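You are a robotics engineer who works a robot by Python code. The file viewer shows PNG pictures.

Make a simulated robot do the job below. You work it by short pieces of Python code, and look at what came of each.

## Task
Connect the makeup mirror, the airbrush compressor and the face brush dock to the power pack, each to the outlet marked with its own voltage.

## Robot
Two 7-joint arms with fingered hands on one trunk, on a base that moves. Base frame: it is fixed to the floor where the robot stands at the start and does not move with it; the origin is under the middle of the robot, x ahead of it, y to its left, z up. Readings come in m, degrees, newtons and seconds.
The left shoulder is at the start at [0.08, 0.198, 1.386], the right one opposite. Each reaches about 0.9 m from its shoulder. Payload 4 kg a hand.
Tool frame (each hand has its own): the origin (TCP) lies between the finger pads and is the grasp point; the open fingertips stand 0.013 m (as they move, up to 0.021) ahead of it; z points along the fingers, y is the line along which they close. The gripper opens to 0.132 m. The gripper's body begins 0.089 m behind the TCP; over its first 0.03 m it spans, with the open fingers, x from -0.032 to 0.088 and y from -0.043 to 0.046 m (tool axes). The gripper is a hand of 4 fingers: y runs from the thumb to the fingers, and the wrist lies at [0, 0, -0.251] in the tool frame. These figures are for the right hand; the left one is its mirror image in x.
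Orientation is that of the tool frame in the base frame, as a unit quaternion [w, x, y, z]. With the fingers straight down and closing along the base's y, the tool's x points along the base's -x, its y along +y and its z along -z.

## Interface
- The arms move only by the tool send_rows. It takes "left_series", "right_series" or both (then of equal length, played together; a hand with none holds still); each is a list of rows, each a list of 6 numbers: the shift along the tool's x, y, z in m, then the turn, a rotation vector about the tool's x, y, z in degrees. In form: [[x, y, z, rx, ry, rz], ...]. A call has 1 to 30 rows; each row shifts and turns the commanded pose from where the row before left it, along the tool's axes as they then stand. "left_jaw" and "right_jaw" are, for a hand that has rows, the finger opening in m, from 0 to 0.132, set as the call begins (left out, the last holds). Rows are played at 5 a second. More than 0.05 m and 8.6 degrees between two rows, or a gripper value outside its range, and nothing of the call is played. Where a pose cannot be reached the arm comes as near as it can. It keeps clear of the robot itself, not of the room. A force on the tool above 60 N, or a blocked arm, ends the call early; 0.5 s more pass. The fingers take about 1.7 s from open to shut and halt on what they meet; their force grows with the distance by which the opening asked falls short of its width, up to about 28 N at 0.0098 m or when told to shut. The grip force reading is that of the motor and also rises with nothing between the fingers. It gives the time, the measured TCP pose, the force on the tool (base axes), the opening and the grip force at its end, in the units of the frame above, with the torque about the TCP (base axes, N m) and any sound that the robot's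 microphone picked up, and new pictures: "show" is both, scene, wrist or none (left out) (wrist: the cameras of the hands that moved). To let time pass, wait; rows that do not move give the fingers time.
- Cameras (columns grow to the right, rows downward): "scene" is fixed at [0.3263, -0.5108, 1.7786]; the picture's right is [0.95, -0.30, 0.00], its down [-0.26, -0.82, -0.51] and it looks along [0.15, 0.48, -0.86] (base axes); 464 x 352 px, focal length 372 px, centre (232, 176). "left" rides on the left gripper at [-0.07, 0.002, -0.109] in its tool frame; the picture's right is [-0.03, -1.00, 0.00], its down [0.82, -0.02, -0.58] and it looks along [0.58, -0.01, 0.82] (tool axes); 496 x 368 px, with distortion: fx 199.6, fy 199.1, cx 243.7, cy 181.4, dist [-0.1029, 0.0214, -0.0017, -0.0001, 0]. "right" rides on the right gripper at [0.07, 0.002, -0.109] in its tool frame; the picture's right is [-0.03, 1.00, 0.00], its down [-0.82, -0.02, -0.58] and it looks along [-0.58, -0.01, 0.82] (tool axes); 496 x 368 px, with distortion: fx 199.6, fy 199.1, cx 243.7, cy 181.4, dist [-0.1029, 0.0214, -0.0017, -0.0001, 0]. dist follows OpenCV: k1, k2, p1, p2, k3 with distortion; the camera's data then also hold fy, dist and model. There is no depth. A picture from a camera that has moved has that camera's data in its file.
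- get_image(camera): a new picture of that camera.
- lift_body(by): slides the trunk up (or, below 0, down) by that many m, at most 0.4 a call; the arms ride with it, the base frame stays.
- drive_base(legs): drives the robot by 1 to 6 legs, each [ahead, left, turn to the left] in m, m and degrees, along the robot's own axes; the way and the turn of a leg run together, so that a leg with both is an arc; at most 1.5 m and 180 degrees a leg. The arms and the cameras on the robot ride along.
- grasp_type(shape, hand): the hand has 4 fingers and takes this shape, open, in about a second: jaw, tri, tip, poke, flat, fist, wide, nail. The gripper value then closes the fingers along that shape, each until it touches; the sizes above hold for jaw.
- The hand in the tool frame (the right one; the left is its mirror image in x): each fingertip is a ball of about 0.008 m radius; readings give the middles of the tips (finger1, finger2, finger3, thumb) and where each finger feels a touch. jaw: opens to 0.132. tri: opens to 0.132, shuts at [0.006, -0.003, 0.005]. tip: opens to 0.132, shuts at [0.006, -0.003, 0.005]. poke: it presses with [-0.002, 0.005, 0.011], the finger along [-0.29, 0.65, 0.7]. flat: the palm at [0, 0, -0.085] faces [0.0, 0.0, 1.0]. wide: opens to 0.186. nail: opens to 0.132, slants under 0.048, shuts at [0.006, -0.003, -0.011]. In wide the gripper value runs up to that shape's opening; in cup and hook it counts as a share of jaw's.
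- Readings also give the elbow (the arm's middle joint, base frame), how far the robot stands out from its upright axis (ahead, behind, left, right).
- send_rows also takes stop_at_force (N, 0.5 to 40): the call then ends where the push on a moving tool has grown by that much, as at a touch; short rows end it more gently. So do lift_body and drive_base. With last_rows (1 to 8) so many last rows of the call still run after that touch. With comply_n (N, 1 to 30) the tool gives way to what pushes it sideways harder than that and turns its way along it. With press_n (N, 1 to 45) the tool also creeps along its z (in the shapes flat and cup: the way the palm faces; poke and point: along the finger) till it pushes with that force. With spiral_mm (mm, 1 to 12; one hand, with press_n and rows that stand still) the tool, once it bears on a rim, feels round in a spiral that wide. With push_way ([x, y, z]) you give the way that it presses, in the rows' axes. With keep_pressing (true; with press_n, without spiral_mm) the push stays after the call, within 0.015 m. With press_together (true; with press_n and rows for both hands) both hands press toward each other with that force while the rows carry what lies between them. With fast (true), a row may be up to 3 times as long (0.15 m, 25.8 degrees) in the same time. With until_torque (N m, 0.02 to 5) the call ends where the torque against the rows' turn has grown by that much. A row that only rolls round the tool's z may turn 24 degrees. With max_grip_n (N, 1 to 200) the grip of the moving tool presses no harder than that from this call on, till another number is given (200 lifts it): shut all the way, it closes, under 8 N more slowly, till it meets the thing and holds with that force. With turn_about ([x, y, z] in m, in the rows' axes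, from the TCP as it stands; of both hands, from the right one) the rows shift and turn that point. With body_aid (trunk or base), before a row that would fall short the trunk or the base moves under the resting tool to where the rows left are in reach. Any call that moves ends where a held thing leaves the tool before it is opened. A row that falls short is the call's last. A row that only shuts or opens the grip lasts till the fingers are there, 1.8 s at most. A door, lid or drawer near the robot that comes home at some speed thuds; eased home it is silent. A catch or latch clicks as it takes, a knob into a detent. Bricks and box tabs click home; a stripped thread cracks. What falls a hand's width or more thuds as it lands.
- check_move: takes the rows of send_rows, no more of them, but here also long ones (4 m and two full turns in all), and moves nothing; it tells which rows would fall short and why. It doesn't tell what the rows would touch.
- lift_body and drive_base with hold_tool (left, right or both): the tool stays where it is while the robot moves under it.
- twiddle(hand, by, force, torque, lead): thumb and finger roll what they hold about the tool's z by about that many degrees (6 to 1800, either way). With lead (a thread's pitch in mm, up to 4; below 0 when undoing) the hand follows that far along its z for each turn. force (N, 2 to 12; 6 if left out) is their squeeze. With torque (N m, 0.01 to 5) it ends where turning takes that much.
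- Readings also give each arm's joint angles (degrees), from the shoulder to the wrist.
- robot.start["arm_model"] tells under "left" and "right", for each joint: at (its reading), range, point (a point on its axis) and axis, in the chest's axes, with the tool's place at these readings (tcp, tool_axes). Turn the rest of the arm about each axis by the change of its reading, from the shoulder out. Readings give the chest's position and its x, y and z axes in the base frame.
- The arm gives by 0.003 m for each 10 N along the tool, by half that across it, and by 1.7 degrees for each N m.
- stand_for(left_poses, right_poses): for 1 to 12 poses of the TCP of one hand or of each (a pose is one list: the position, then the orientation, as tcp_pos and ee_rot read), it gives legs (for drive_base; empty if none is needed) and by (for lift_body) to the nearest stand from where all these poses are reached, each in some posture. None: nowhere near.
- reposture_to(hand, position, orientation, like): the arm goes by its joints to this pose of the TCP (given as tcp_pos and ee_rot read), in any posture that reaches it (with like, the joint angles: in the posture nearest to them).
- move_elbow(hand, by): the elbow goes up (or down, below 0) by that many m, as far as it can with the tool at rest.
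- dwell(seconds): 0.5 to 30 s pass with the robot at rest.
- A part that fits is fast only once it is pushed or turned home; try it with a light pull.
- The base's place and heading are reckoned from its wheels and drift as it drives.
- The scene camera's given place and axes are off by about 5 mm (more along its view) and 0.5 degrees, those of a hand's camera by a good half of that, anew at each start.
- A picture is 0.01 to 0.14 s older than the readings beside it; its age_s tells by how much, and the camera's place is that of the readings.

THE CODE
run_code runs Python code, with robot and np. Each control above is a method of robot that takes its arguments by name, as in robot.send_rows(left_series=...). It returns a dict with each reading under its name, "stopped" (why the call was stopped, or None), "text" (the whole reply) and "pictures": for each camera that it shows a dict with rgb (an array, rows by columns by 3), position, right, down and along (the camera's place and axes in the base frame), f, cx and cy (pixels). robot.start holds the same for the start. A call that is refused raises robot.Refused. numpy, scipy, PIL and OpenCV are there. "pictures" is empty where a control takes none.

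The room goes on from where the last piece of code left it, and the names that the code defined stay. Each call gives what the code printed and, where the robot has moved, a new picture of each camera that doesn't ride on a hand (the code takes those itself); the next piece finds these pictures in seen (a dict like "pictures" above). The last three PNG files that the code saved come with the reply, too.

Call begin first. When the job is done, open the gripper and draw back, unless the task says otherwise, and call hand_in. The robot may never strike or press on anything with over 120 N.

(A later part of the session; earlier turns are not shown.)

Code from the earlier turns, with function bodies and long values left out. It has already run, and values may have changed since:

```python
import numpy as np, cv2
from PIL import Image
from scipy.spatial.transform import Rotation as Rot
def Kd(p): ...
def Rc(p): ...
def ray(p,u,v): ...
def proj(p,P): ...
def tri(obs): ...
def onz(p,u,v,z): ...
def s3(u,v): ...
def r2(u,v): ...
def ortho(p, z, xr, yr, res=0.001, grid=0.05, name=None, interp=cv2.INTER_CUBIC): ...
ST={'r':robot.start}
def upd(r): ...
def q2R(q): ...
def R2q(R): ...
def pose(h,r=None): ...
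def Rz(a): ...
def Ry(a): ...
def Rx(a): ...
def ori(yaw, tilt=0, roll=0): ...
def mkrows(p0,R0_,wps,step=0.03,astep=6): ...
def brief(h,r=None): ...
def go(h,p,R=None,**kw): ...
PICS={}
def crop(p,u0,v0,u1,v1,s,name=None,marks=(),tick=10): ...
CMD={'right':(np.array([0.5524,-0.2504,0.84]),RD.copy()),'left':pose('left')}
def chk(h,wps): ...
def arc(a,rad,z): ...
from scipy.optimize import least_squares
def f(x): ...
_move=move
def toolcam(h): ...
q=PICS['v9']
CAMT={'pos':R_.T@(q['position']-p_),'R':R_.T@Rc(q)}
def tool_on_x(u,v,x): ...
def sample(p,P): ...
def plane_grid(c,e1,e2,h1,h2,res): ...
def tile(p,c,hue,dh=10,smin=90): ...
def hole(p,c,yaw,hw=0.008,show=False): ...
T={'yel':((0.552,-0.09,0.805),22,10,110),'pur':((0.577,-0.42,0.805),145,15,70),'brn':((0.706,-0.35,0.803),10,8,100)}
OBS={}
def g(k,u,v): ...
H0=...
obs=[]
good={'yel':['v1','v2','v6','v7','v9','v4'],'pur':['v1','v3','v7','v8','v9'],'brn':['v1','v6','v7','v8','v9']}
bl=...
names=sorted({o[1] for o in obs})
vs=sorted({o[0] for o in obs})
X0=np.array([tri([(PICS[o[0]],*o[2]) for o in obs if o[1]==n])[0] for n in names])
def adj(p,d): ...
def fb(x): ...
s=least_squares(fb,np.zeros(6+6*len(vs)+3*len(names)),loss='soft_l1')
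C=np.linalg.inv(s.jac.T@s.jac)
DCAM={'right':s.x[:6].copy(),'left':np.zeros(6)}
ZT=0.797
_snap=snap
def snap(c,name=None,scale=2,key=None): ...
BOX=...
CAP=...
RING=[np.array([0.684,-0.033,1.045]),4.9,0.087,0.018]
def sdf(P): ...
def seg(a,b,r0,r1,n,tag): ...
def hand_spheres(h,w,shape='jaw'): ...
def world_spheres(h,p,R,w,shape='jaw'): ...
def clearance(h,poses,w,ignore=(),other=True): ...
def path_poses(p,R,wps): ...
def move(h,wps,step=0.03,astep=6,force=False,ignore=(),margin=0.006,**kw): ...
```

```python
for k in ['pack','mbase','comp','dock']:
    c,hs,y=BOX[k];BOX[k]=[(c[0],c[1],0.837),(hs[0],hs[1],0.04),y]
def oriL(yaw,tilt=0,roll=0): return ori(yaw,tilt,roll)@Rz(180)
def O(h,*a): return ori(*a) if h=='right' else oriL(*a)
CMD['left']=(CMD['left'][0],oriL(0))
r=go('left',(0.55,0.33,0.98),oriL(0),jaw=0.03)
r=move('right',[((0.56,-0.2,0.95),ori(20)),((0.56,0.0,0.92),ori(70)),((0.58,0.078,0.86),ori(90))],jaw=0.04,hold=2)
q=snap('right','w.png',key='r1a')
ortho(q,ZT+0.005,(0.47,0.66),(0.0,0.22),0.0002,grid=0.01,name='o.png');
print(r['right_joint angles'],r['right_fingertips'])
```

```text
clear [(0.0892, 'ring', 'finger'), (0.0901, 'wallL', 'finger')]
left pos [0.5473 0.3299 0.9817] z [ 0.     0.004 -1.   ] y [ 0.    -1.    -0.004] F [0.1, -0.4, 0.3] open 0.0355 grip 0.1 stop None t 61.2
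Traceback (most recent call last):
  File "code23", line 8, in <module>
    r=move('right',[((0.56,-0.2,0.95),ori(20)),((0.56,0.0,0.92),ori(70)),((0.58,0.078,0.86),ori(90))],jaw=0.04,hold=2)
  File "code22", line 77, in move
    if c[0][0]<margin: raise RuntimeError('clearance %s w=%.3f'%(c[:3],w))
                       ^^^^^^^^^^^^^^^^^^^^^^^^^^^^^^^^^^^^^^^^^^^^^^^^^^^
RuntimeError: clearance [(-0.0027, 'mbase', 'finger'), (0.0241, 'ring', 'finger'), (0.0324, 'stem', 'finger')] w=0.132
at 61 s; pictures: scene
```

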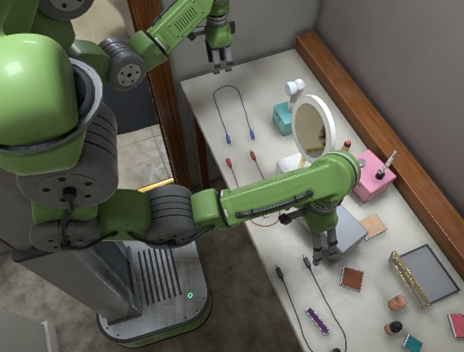

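```python
def jaw(h,w,n=2,**kw):
    r=upd(robot.send_rows(**{h+'_series':[[0.]*6]*n,h+'_jaw':w},**kw));brief(h);return r
r=upd(robot.grasp_type(shape='nail',hand='right'))
jaw('right',0.03,6)
r=move('right',[((0.56,-0.2,0.95),ori(20)),((0.55,0.0,0.92),ori(70)),((0.56,0.078,0.90),ori(90)),((0.58,0.078,0.85),ori(90))],hold=2)
q=snap('right','w.png',key='r1a')
ortho(q,ZT+0.005,(0.47,0.66),(0.0,0.22),0.0002,grid=0.01,name='o.png');
print(r['right_joint angles'],r['right_fingertips'])
```

```text
right pos [ 0.6011 -0.2404  0.9596] z [-0.004 -0.    -1.   ] y [-0.086  0.996  0.   ] F [0.5, -0.6, -0.2] open 0.0289 grip 0.0 stop None t 65.2
  clear [(0.0309, 'mbase', 'finger'), (0.0326, 'ring', 'wrist')]
right pos [0.5804 0.0767 0.8512] z [ 0.003  0.    -1.   ] y [-1.     0.    -0.003] F [0.8, 0.1, -0.4] open 0.029 grip 0.0 stop None t 69.9
[-36.9, 1.2, 47.6, 41.3, 144.8, 109.2, 1.5] [[0.0184, 0.0234, -0.011], [-0.0184, 0.0229, -0.0111], [-0.018, -0.0215, -0.0106], [0.0185, -0.0229, -0.011]]
at 70 s; pictures: scene, w.png, o.png
```

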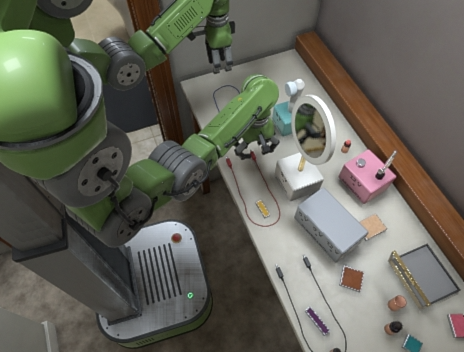

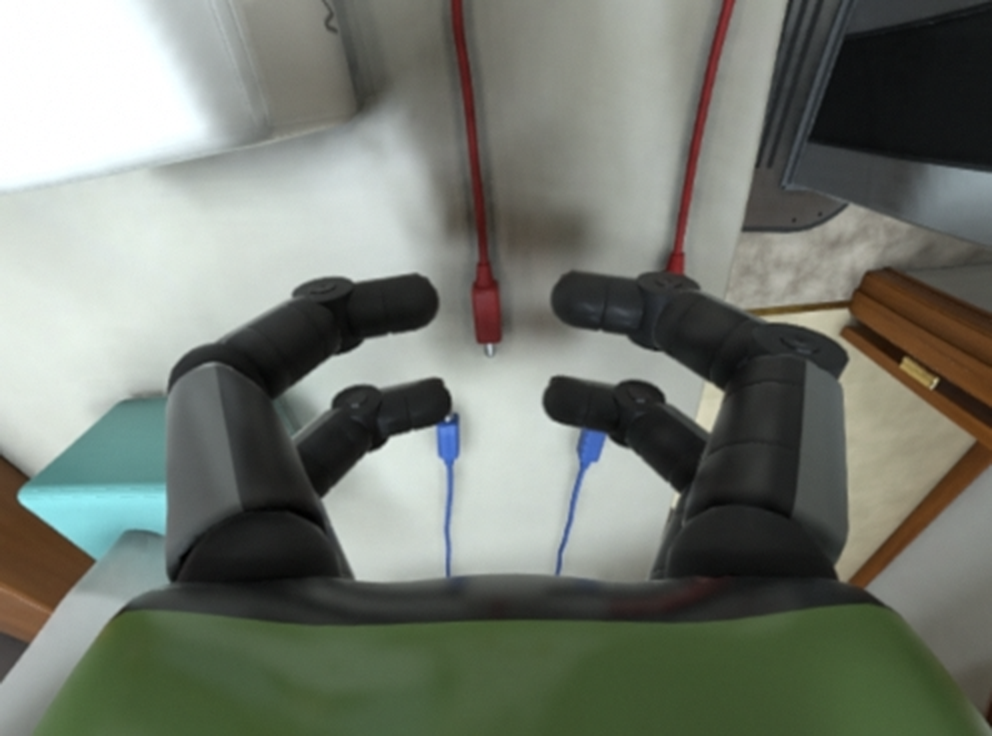

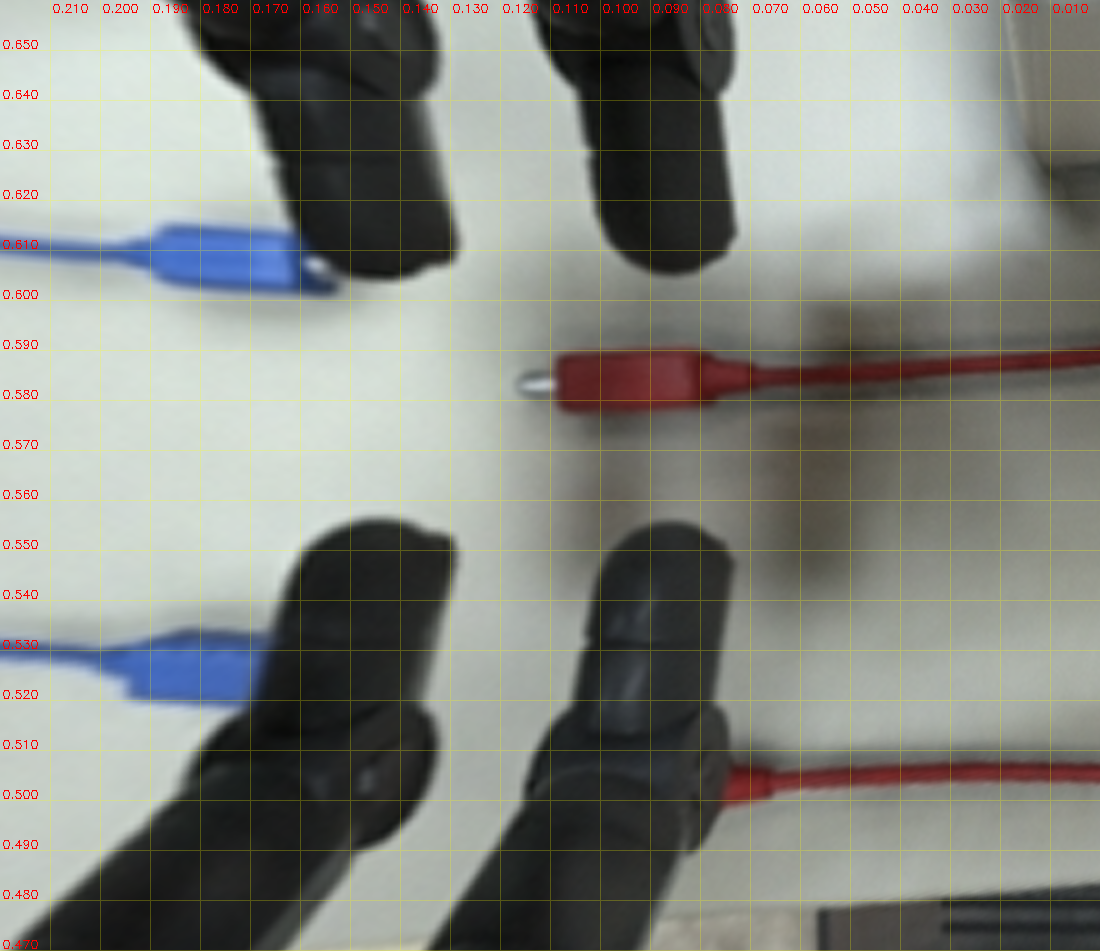

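```python
jaw('right',0.024,3)
r=go('right',(0.5835,0.0725,0.81),ori(91.5),step=0.015,ignore=('table',),hold=2)
q=snap('right',key='r1b');ortho(q,ZT+0.005,(0.54,0.63),(0.03,0.14),0.0002,grid=0.01,name='o.png');
r=go('right',(0.5835,0.0725,0.788),step=0.002,ignore=('table',),stop_at_force=3)
q=snap('right',key='r1c');crop(q,180,110,320,240,7,'c.png');print(r['text'])
```

```text
right pos [0.5805 0.0767 0.8513] z [ 0.003  0.    -1.   ] y [-1.     0.    -0.003] F [0.7, 0.5, -0.4] open 0.0225 grip 0.0 stop None t 71.0
  clear [(0.0208, 'ring', 'wrist'), (0.025, 'table', 'prox')]
right pos [0.5858 0.0729 0.8104] z [-0.001 -0.001 -1.   ] y [-1.    -0.024  0.001] F [0.5, -1.1, 0.0] open 0.023 grip 0.0 stop None t 72.1
Traceback (most recent call last):
  File "code25", line 5, in <module>
    r=go('right',(0.5835,0.0725,0.788),step=0.002,ignore=('table',),stop_at_force=3)
  File "code4", line 40, in go
    def go(h,p,R=None,**kw): return move(h,[(p,R)],**kw)
                                    ~~~~^^^^^^^^^^^^^^^^
  File "code22", line 77, in move
    if c[0][0]<margin: raise RuntimeError('clearance %s w=%.3f'%(c[:3],w))
                       ^^^^^^^^^^^^^^^^^^^^^^^^^^^^^^^^^^^^^^^^^^^^^^^^^^^
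RuntimeError: clearance [(0.003, 'table', 'prox'), (0.0199, 'ring', 'wrist'), (0.0257, 'mbase', 'prox')] w=0.023
at 72 s; pictures: scene, o.png
```

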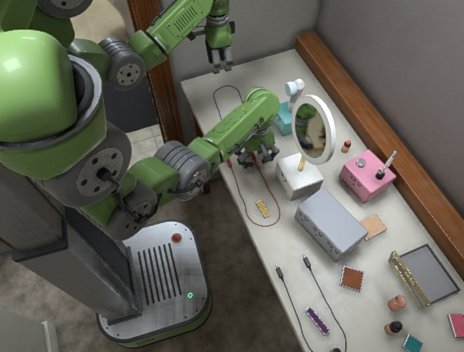

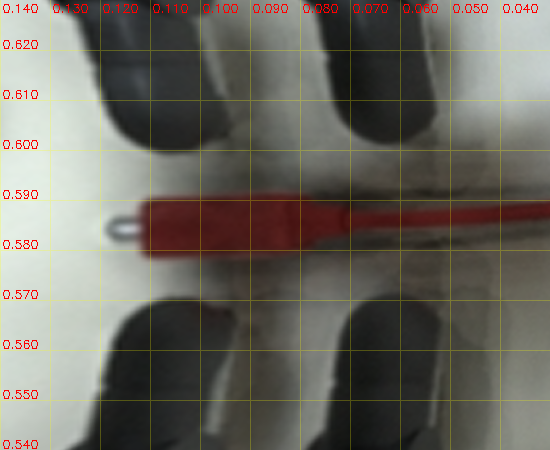

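```python
r=go('right',(0.5835,0.0735,0.788),step=0.002,ignore=('table',),stop_at_force=3,margin=0)
q=snap('right',key='r1c');crop(q,180,110,320,240,7,'c.png');print(r['text'][r['text'].find('right_tcp'):])
```

```text
clear [(0.003, 'table', 'prox'), (0.0201, 'ring', 'wrist')]
right pos [0.5849 0.0729 0.7967] z [-0.001 -0.001 -1.   ] y [-1.    -0.024  0.001] F [-0.2, -0.2, -0.1] open 0.023 grip 0.2 stop stopped in row 9 (right hand): the force on the tool changed by as much as was asked; the commanded pose now lies on the row's line, as far along as the tool got t 74.4
right_tcp_pos: [0.5849, 0.0729, 0.7967]
right_ee_rot: [0.001, 0.716, -0.699, 0.0]
right_wrist_force: [-0.2, -0.2, -0.1]
right_moment: [0.01, 0.0, 0.0]
right_opening: 0.023
right_grip_force: 0.2
right_shape: nail
right_fingertips: [[0.0183, 0.0209, -0.0108], [-0.0178, 0.0207, -0.0108], [-0.0182, -0.0196, -0.0111], [0.0183, -0.0196, -0.0105]]
right_joint angles: [-36.1, 7.1, 37.2, 37.4, 149.9, 98.2, 4.4]
right_elbow: [0.3449, -0.1003, 1.129]
right joints allow a turn about the tool's z of: [170.0, -180.0]
trunk travel left (down, up): [-0.801, 0.039]
robot x, y, heading: [0.1315, 0.0007, -0.0]
stands out: [0.525, 0.275, 0.395, 0.291]
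chest position: [0.1346, 0.0005, 1.3921]
chest axes: [[1.0, -0.0034, -0.0018], [0.0034, 1.0, -0.001], [0.0018, 0.001, 1.0]]
stops so far: 2
stopped in row 9 (right hand): the force on the tool changed by as much as was asked; the commanded pose now lies on the row's line, as far along as the tool got
at 74 s; pictures: scene, c.png
```

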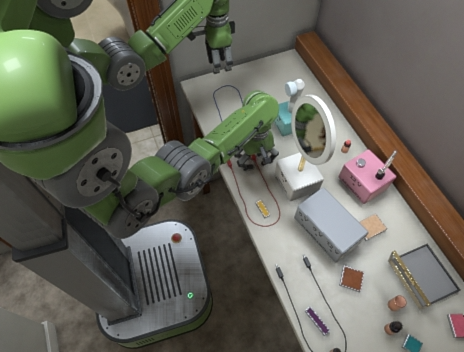

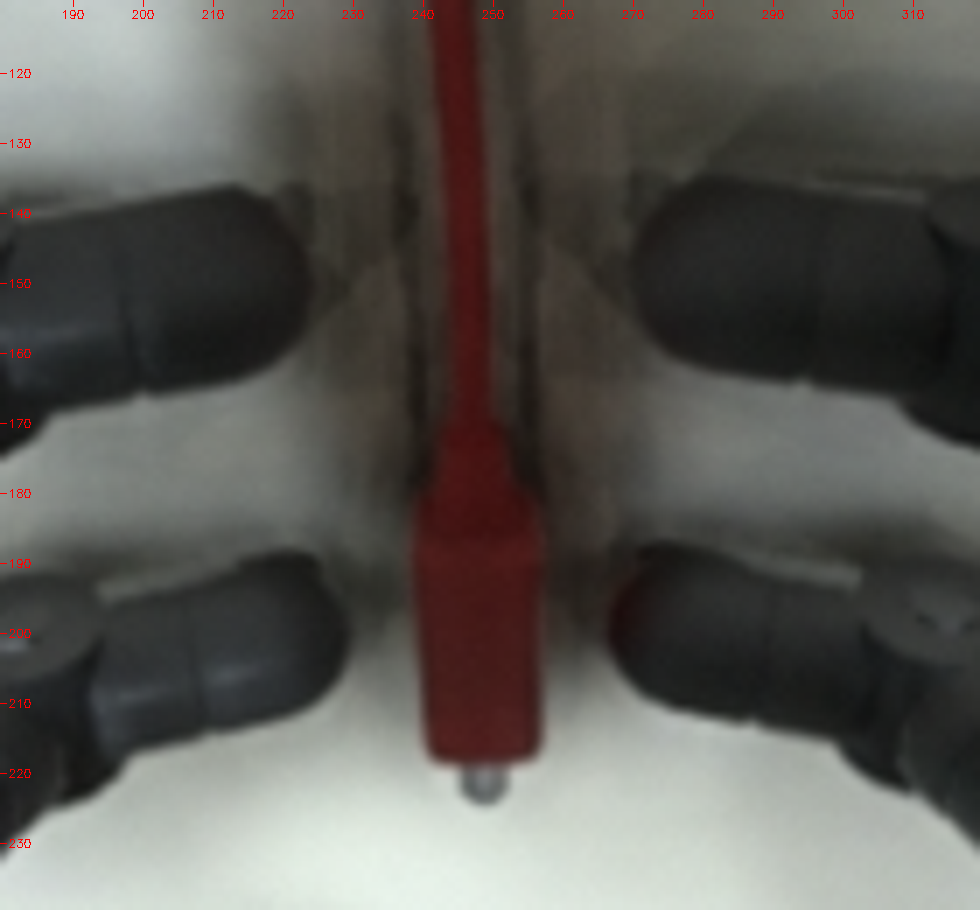

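```python
r=jaw('right',0.0,6,press_n=2,max_grip_n=10);CMD['right']=(pose('right')[0],CMD['right'][1])
print(r['text'][r['text'].find('right_tcp'):])
q=snap('right',key='r1d');crop(q,180,110,320,240,7,'c.png')
r=go('right',CMD['right'][0]+[0,-0.004,0.03],step=0.008,ignore=('table',),margin=0,hold=2)
print(r['right_fingertips'])
q=snap('right',key='r1e');crop(q,180,110,320,240,7,'c2.png')
```

```text
right pos [0.5854 0.0725 0.7968] z [ 0.    -0.003 -1.   ] y [-1.    -0.024  0.   ] F [0.8, -0.3, 1.9] open 0.0009 grip 10.5 stop None t 77.2
right_tcp_pos: [0.5854, 0.0725, 0.7968]
right_ee_rot: [0.001, 0.716, -0.699, 0.001]
right_wrist_force: [0.8, -0.3, 1.9]
right_mean force: [0.32, -0.35, 1.31]
right_moment: [-0.05, 0.01, 0.0]
right_opening: 0.0009
right_grip_force: 10.5
right_shape: nail
right_fingertips: [[0.0182, 0.0051, -0.0109], [-0.018, 0.0106, -0.0111], [-0.0191, -0.0123, -0.0111], [0.0192, -0.0082, -0.0098]]
right_touch: [[0.0176, 0.0046, -0.0031], [-0.02, 0.0059, -0.0086], [-0.0164, -0.0058, -0.0093], [0.0182, -0.0061, -0.0028]]
right_joint angles: [-36.1, 7.2, 37.1, 37.4, 149.8, 98.2, 4.4]
right_elbow: [0.3447, -0.1025, 1.1318]
right joints allow a turn about the tool's z of: [170.0, -180.0]
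trunk travel left (down, up): [-0.801, 0.039]
robot x, y, heading: [0.1315, 0.0007, -0.0]
stands out: [0.519, 0.275, 0.395, 0.291]
chest position: [0.1345, 0.0004, 1.3921]
chest axes: [[1.0, -0.0034, -0.0017], [0.0034, 1.0, -0.0009], [0.0017, 0.0009, 1.0]]
stops so far: 2
  clear [(0.0181, 'ring', 'wrist'), (0.0192, 'table', 'prox')]
right pos [0.5846 0.0681 0.8247] z [ 0.    -0.003 -1.   ] y [-1.    -0.024  0.   ] F [-0.9, -0.2, 0.0] open 0.0008 grip 10.1 stop None t 78.4
[[0.0182, 0.0051, -0.0109], [-0.018, 0.0106, -0.0111], [-0.0191, -0.0123, -0.0111], [0.0192, -0.0082, -0.0098]]
at 78 s; pictures: scene, c.png, c2.png
```

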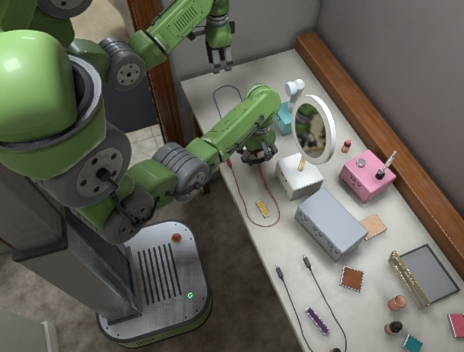

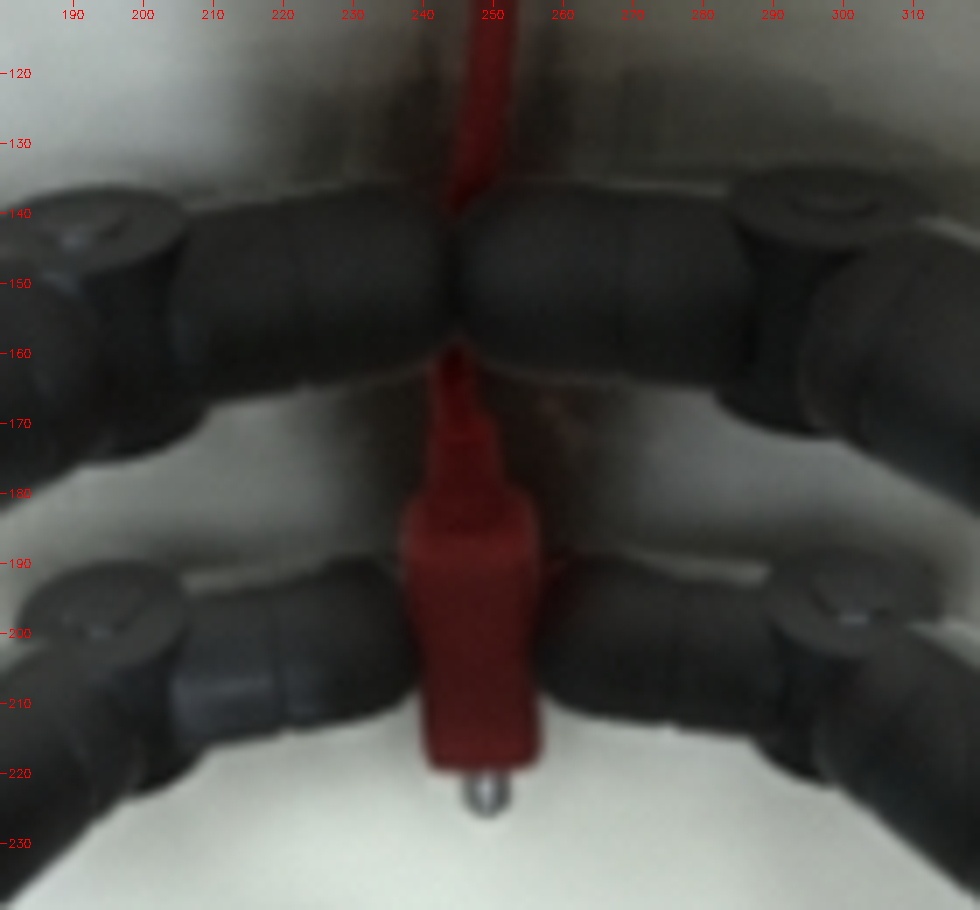

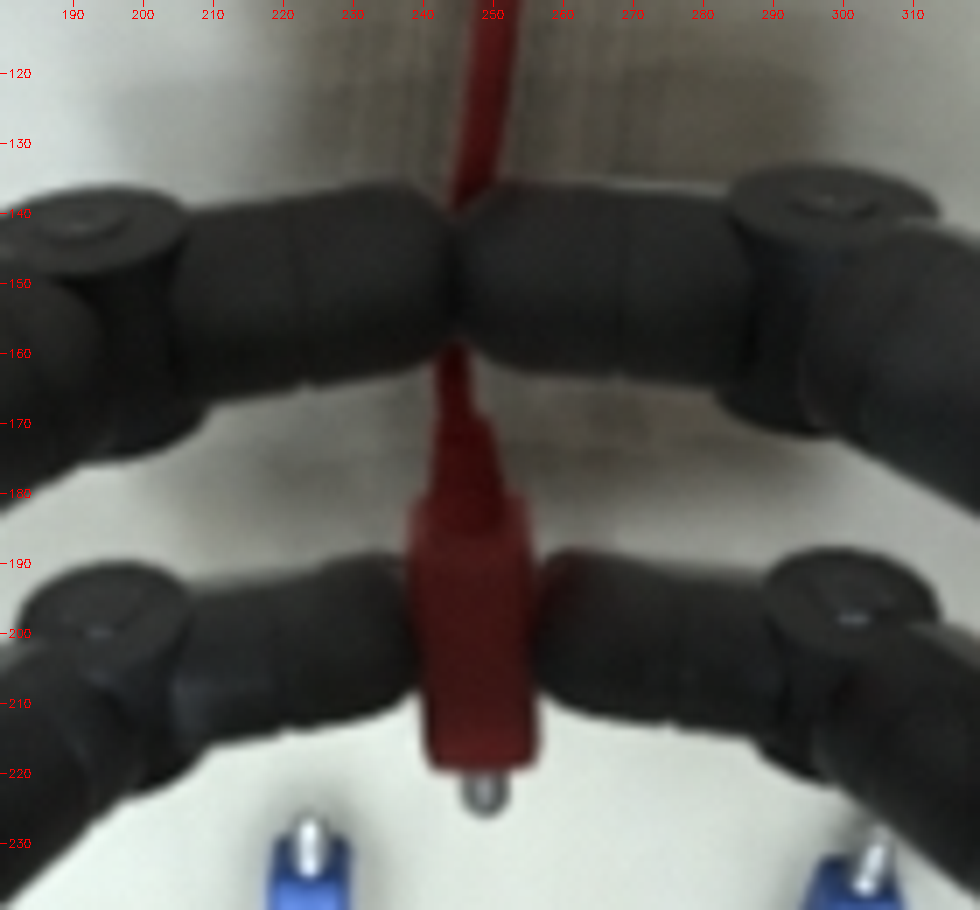

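```python
r=jaw('right',0.0,4,max_grip_n=22);print(r['right_fingertips'],r.get('right_touch'))
q=snap('right',key='r1f');crop(q,180,110,320,240,7,'c2.png')
r=go('left',(0.53,0.27,0.96),oriL(-70),jaw=0.1)
r=move('right',[((0.575,0.04,0.87),ori(80)),((0.56,-0.0,0.90),ori(50))],step=0.012,astep=4,hold=2)
q=snap('right');l=snap('left')
Image.fromarray(np.hstack([q['rgb'],l['rgb']])).resize((1984,736),Image.LANCZOS).save('w.png')
```

```text
right pos [0.5847 0.0682 0.8246] z [-0.001 -0.001 -1.   ] y [-1.    -0.024  0.001] F [1.2, 0.3, -0.3] open 0.0 grip 22.6 stop None t 79.3
[[0.0181, 0.0041, -0.0111], [-0.018, 0.0106, -0.0111], [-0.0191, -0.0123, -0.0111], [0.0175, -0.0073, -0.0112]] [None, [-0.0177, 0.0063, -0.0064], [-0.0167, -0.0061, -0.0074], None]
  clear [(0.0831, 'wallL', 'finger'), (0.1136, 'otherarm', 'body')]
left pos [0.5262 0.2709 0.9606] z [ 0. -0. -1.] y [-0.94  -0.341  0.   ] F [0.0, -1.2, -0.2] open 0.1005 grip 0.0 stop None t 82.2
Traceback (most recent call last):
  File "code28", line 5, in <module>
    r=move('right',[((0.575,0.04,0.87),ori(80)),((0.56,-0.0,0.90),ori(50))],step=0.012,astep=4,hold=2)
  File "code22", line 77, in move
    if c[0][0]<margin: raise RuntimeError('clearance %s w=%.3f'%(c[:3],w))
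                       ^^^^^^^^^^^^^^^^^^^^^^^^^^^^^^^^^^^^^^^^^^^^^^^^^^^
RuntimeError: clearance [(-0.0032, 'mbase', 'finger'), (0.0209, 'ring', 'wrist'), (0.04, 'table', 'finger')] w=0.000
at 82 s; pictures: scene, c2.png
```

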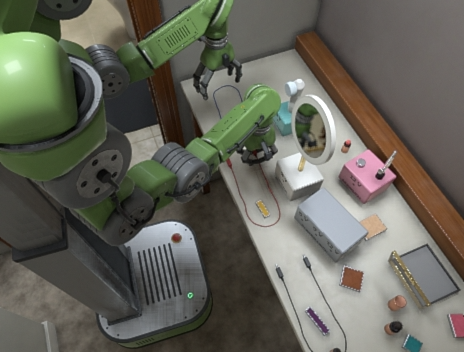

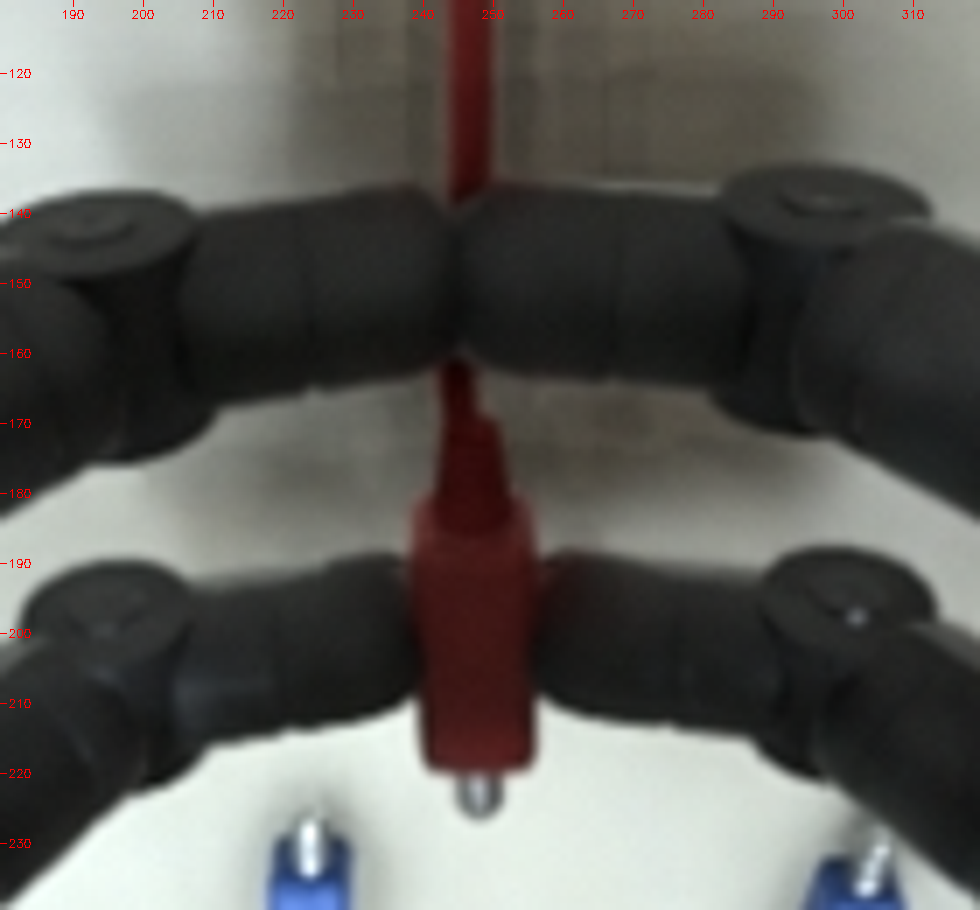

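```python
r=move('right',[((0.57,0.055,0.885),ori(85)),((0.56,-0.0,0.91),ori(50))],step=0.012,astep=4,hold=2)
def both(name='w.png'):
    q=snap('right');l=snap('left')
    Image.fromarray(np.hstack([q['rgb'],l['rgb']])).resize((1736,644),Image.LANCZOS).save(name);return q,l
q,l=both()
```

```text
clear [(0.0129, 'mbase', 'finger'), (0.0223, 'ring', 'wrist')]
right pos [ 0.5595 -0.0015  0.909 ] z [ 0.004  0.002 -1.   ] y [-0.771  0.637 -0.002] F [-0.3, 0.1, -0.1] open 0.0 grip 21.5 stop None t 85.8
at 86 s; pictures: scene, w.png
```

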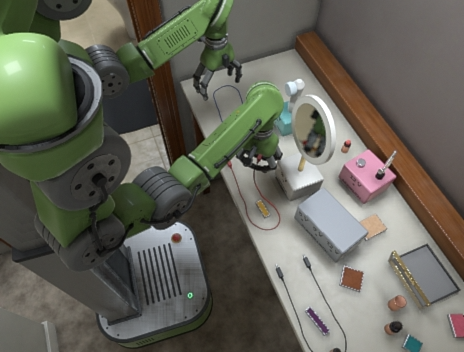

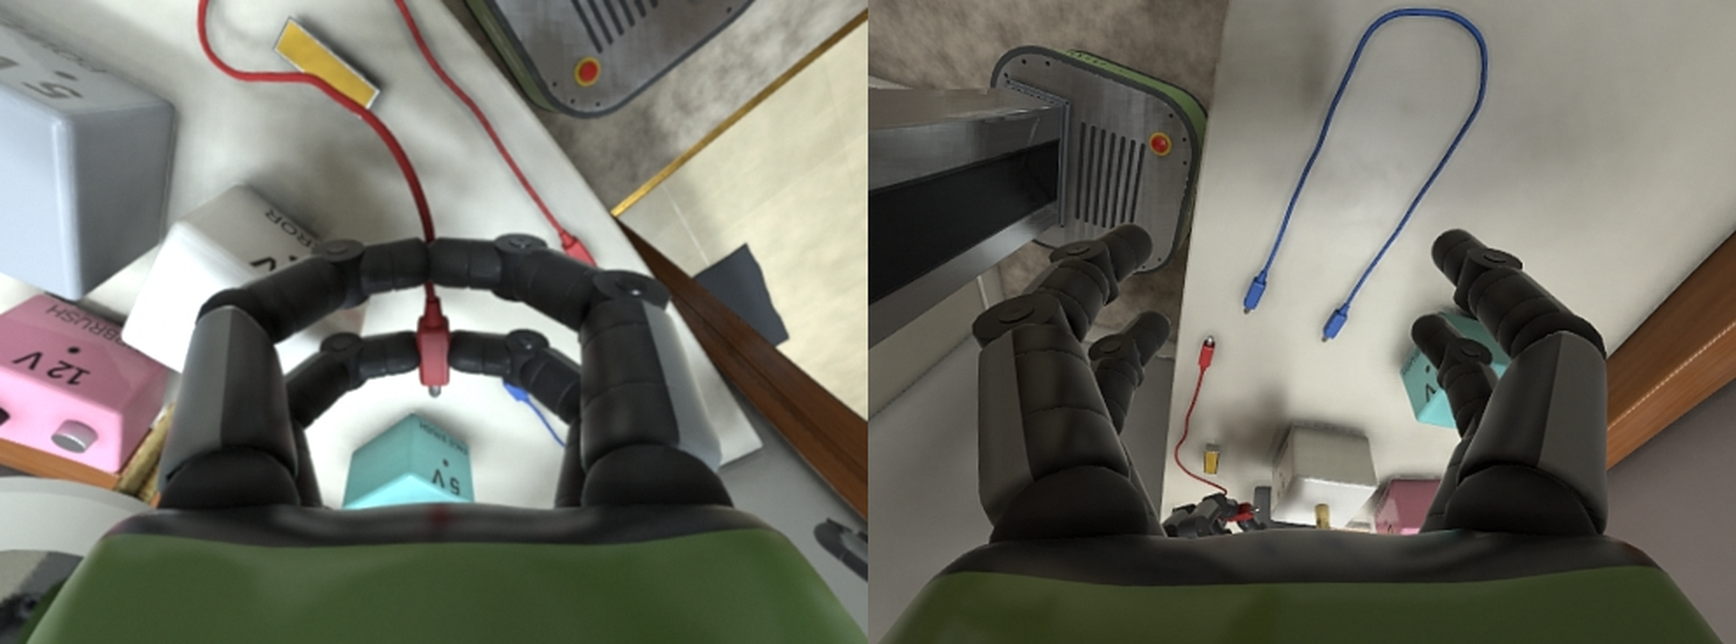

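```python
r=go('left',(0.54,0.24,0.93),oriL(-85,25))
r=move('right',[((0.57,-0.04,0.90),ori(5)),((0.572,-0.043,0.865),ori(5))],step=0.012,astep=4,hold=2)
q,l=both();PICS['m1']=q
crop(q,180,170,320,280,7,'c.png');
```

```text
clear [(0.0775, 'wallL', 'wrist'), (0.1023, 'bhead', 'finger')]
left pos [0.5389 0.2398 0.9333] z [ 0.039 -0.419 -0.907] y [-0.996 -0.094  0.   ] F [-0.1, -0.5, 0.5] open 0.1005 grip 0.0 stop None t 87.7
  clear [(0.0287, 'mbase', 'finger'), (0.0358, 'pack', 'finger')]
right pos [ 0.5732 -0.0449  0.8655] z [ 0.002  0.002 -1.   ] y [-0.094  0.996  0.002] F [0.1, 0.0, 0.6] open 0.0 grip 22.1 stop None t 91.3
at 91 s; pictures: scene, w.png, c.png
```

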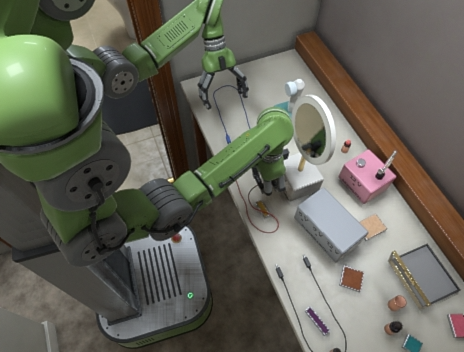

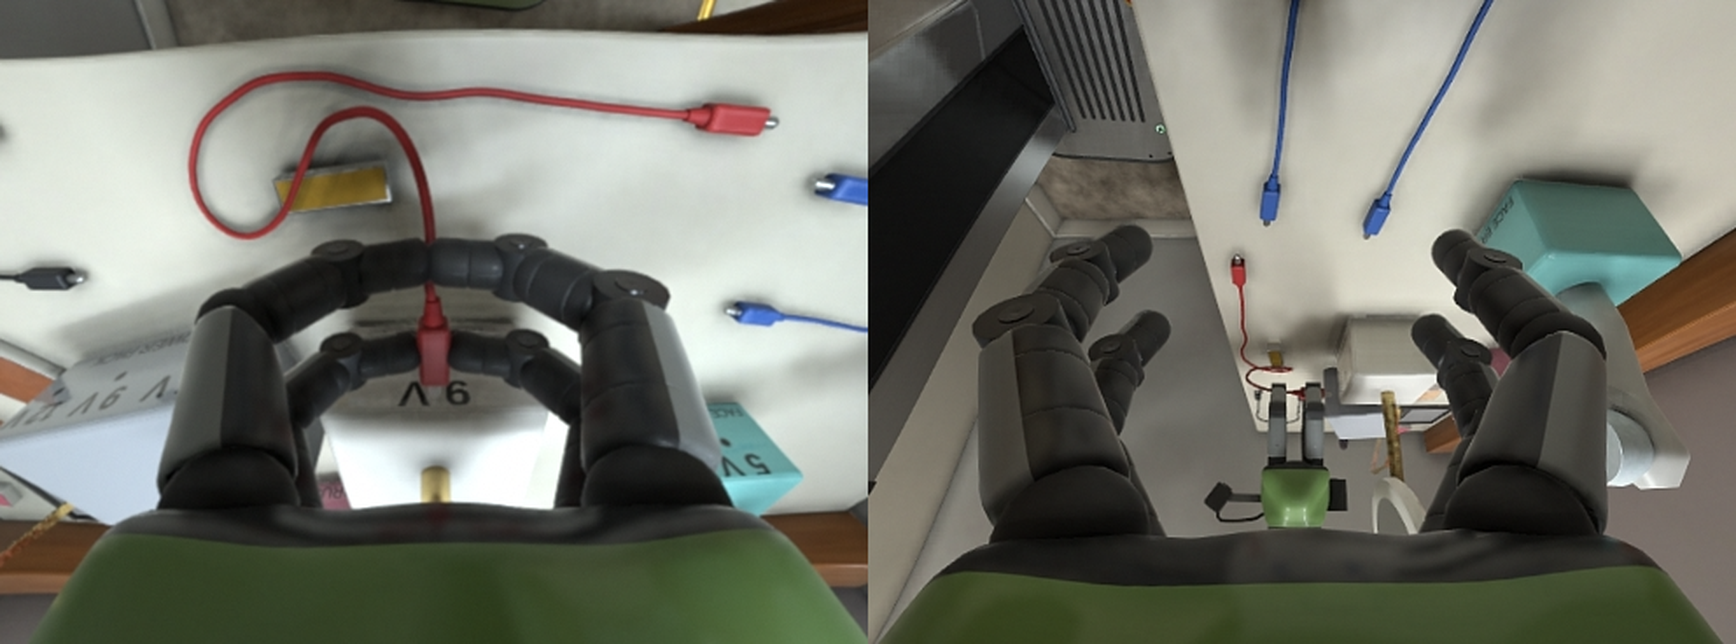

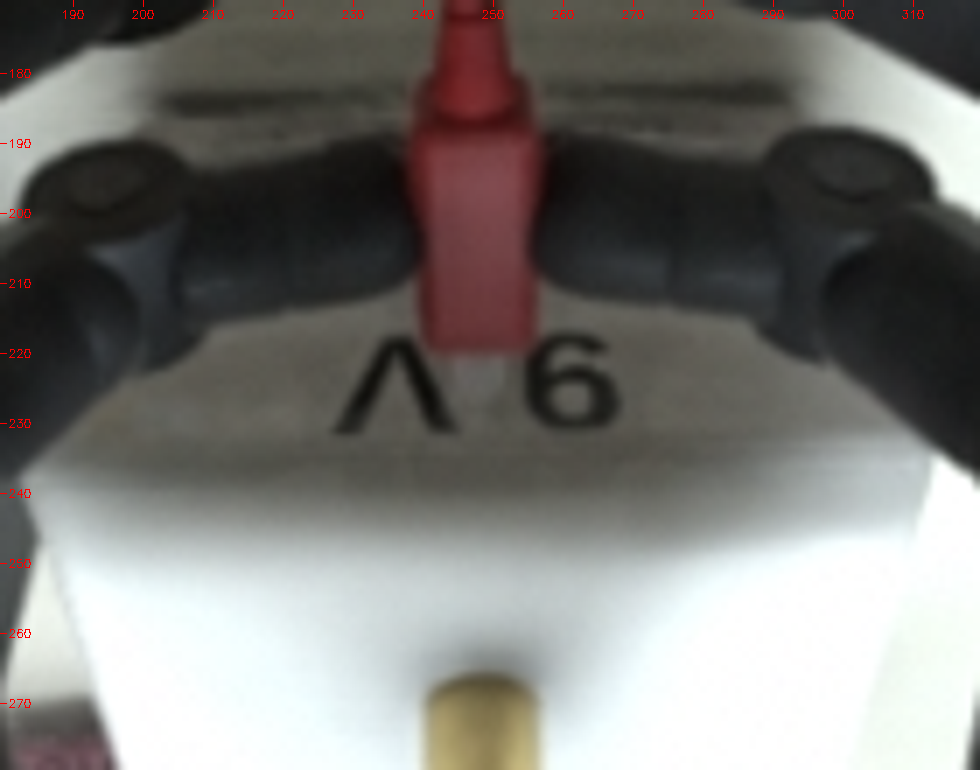

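```python
for k in ['v1','v2','v3','v4','v5','v6','v7','v8','v9']:
    if 'raw' not in PICS[k]:
        raw=PICS[k];PICS[k]=adj(raw,DCAM['right']);PICS[k]['raw']=raw
def toolcam(h):
    sg=1 if h=='right' else -1
    Rm=CAMT['R'].copy()
    if h=='left':
        Rm=np.array([[-0.025,0.8162,0.5772],[-0.9997,-0.0211,-0.0134],[0.0012,-0.5774,0.8165]]);Rm[0,0]=-0.025
    p=dict(position=np.array([sg*0.0695,0.002,-0.1085]),right=Rm[:,0],down=Rm[:,1],along=Rm[:,2],f=199.6,fy=199.1,cx=243.7,cy=181.4,dist=np.array([-0.1029,0.0214,-0.0017,-0.0001,0]))
    return adj(p,DCAM[h])
offs=[]
for k,p in PICS.items():
    if 'tcp' in p and k[0] in 'rm': offs.append(p['tcp'][1].T@(p['raw']['position']-p['tcp'][0]))
print(np.array(offs))
TC=toolcam('right')
print('tip sphere',onz(TC,248,222.8,-0.0075),'body front top',onz(TC,248,220,-0.013),'body rear top',onz(TC,248,187.5,-0.013),'w',onz(TC,239.5,218,-0.013),onz(TC,256.5,218,-0.013))
r=go('left',(0.56,0.22,0.93),oriL(-88,45))
ms=[]
for i,p in enumerate([(0.565,-0.043,0.847),(0.55,-0.043,0.842)]):
    r=go('right',p,step=0.008,hold=2);q=snap('right',key='m%d'%(i+2));ms.append(crop(q,200,190,300,260,7))
Image.fromarray(np.hstack(ms)).save('c.png')
l=snap('left','w.png')
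```

```text
[[ 0.0689  0.0009 -0.1095]
 [ 0.0693  0.0008 -0.1098]
 [ 0.0702  0.0015 -0.1105]
 [ 0.0704  0.0015 -0.1104]
 [ 0.0692 -0.0009 -0.1101]
 [ 0.069  -0.001  -0.1103]
 [ 0.0705  0.0035 -0.1096]]
tip sphere [-0.0403  0.0008 -0.0075] body front top [-0.0316  0.0008 -0.013 ] body rear top [-0.0035  0.0012 -0.013 ] w [-0.0295 -0.005  -0.013 ] [-0.0298  0.0066 -0.013 ]
  clear [(0.0253, 'wallL', 'wrist'), (0.0798, 'bhead', 'finger')]
left pos [0.5587 0.2206 0.9314] z [ 0.022 -0.707 -0.707] y [-0.999 -0.035  0.004] F [-0.4, -0.6, 1.4] open 0.1005 grip 0.0 stop None t 92.4
  clear [(0.0309, 'mbase', 'finger'), (0.0368, 'pack', 'finger')]
right pos [ 0.5654 -0.0436  0.8465] z [ 0.002  0.002 -1.   ] y [-0.094  0.996  0.002] F [0.2, 0.3, 0.5] open 0.0 grip 22.0 stop None t 93.5
  clear [(0.0412, 'mbase', 'prox'), (0.0454, 'pack', 'finger')]
right pos [ 0.5509 -0.0431  0.8414] z [ 0.002  0.002 -1.   ] y [-0.094  0.996  0.002] F [0.7, -0.7, 0.0] open 0.0 grip 23.0 stop None t 94.6
at 95 s; pictures: scene, c.png, w.png
```

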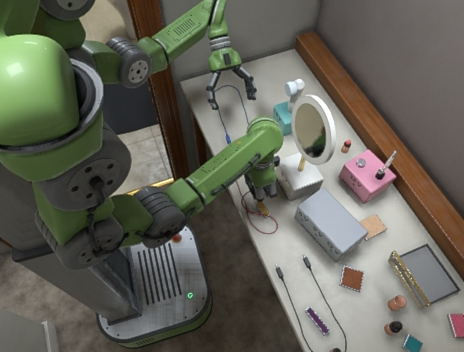

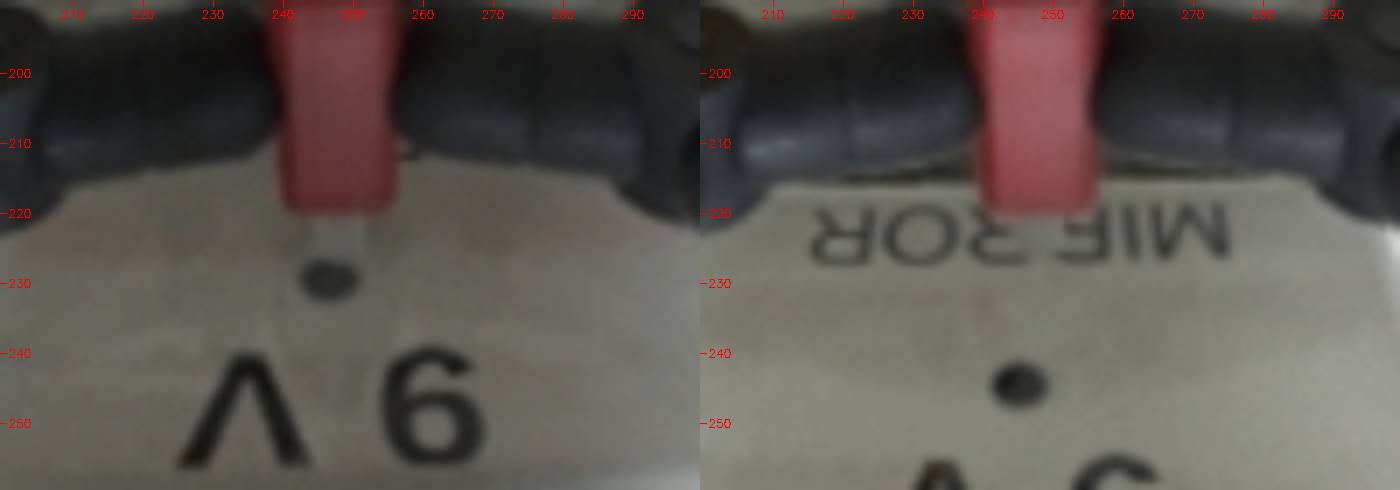

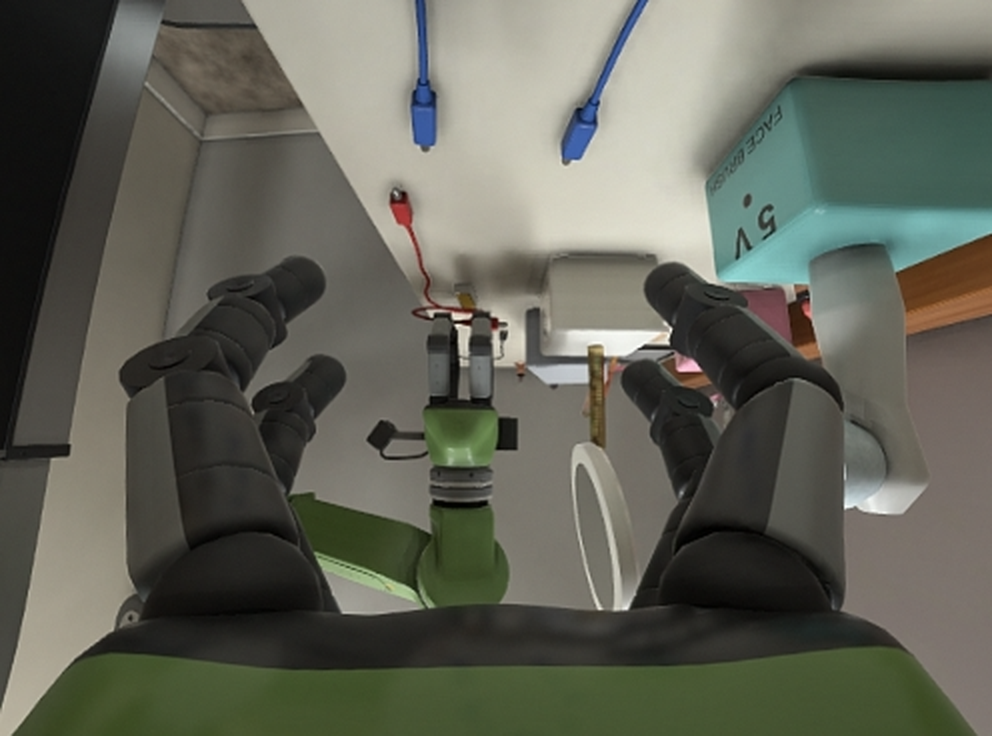

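```python
ob=[]
for k in ['v1','v7','v9','m2','m3']:
    uv,d,_=hole(PICS[k],(0.629,-0.039,0.839),5);print(k,uv,d);ob.append((PICS[k],*uv))
print(tri(ob))
q=PICS['m3']
print('face bottom edge',onz(q,215,215.8,0.7995),onz(q,282,215.8,0.7995))
q=PICS['m1']
print(onz(q,205,184,0.7995),onz(q,290,183,0.7995))
ortho(PICS['v7'],0.7995,(0.58,0.68),(-0.10,0.04),0.0002,grid=0.01,name='o.png');
Ltmp=l
def ony(p,u,v,y):
    o,r=ray(p,u,v);return o+r*(y-o[1])/r[1]
for nm,uv in dict(block_lo=(517,417),block_hi=(517,450),ring_b=(585,443),ring_f=(572,462),tip=(508,325),wr=(509,572),ring_t=(598,605)).items():print(nm,ony(l,uv[0]/2,uv[1]/2,-0.04))
```

```text
v1 [401.3267 137.703 ] 7.505206023760014
v7 [446.759  194.8124] 6.57565319487016
v9 [397.2574 150.3805] 5.383208340587637
m2 [246.5019 229.4417] 6.900663661786095
m3 [245.0846 244.4603] 6.80029854232747
(array([ 0.63  , -0.038 ,  0.8402]), [array([ 1.3, -0.3]), array([ 0.4, -0.8]), array([-2. ,  0.2]), array([0.2, 0.3]), array([0.1, 0.8])])
face bottom edge [ 0.6361 -0.0693  0.7995] [0.6315 0.0018 0.7995]
[ 0.6345 -0.0828  0.7995] [0.627  0.01   0.7995]
block_lo [ 0.6009 -0.04    0.9447]
block_hi [ 0.6014 -0.04    0.9763]
ring_b [ 0.668  -0.04    0.9687]
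ring_f [ 0.655  -0.04    0.9871]
tip [ 0.5909 -0.04    0.853 ]
wr [ 0.5957 -0.04    1.0899]
ring_t [ 0.681  -0.04    1.1219]
at 95 s; pictures: o.png
```

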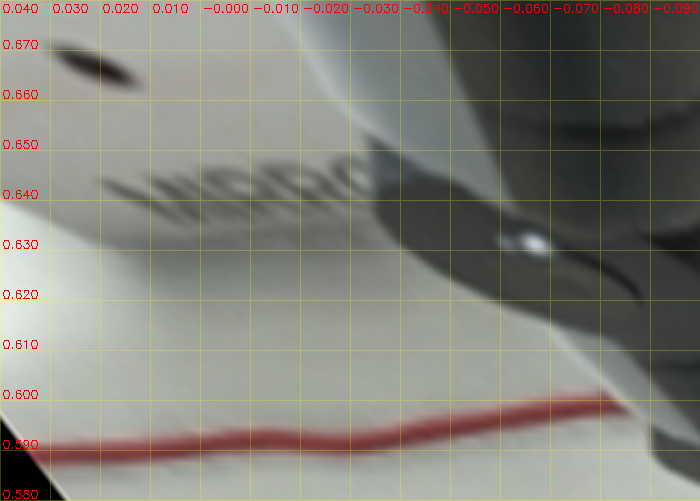

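```python
_hs=hand_spheres
def hand_spheres(h,w,shape='jaw'):
    S=_hs(h,w,shape);sg=1 if h=='right' else -1
    S+=[(np.array([-sg*0.038,y,z]),0.013,'block') for y in(-0.01,0.01) for z in(-0.11,-0.125)]
    return S
RING=[np.array([0.683,-0.033,1.045]),4.5,0.087,0.014]
ZT=0.7985;BOX['table'][0]=(0.71,-0.05,ZT-0.02)
TIP={'right':np.array([-0.0425,0.0008,-0.0075])}
def dirv(yaw): return Rz(yaw)@np.array([1.,0,0])
def at(h,sock,yaw,gap,R,dy=0,dz=0):
    return np.array(sock)-gap*dirv(yaw)+dy*dirv(yaw+90)+[0,0,dz]-R@TIP[h]
SM=np.array([0.630,-0.038,0.8402]);YM=4.3
R=ori(YM);ms=[]
for gap in (0.012,0.004):
    r=go('right',at('right',SM,YM,gap,R),R,step=0.006,hold=3,margin=0.002)
    q=snap('right',key='mm%g'%gap);pred=proj(TC,TIP['right']+[-gap,0,0])[0];print(pred,proj(q,SM))
    ms.append(crop(q,222,200,272,250,14,marks=[pred]))
Image.fromarray(np.hstack(ms)).save('c.png')
l=snap('left');crop(l,190,130,330,300,6,'w.png');
```

```text
clear [(0.0212, 'mbase', 'prox'), (0.0318, 'pack', 'finger')]
right pos [ 0.5769 -0.0417  0.8319] z [-0.002  0.002 -1.   ] y [-0.078  0.997  0.002] F [0.0, 0.1, 0.0] open 0.0 grip 21.9 stop None t 96.3
[248.23   235.2586] [[247.7629 236.0681]]
  clear [(0.0132, 'mbase', 'prox'), (0.0271, 'pack', 'finger')]
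right pos [ 0.5847 -0.0428  0.8323] z [-0.002  0.002 -1.   ] y [-0.078  0.997  0.002] F [0.2, 0.4, 0.7] open 0.0 grip 21.6 stop None t 97.5
[248.1043 228.4085] [[246.8093 227.9735]]
at 98 s; pictures: scene, c.png, w.png
```

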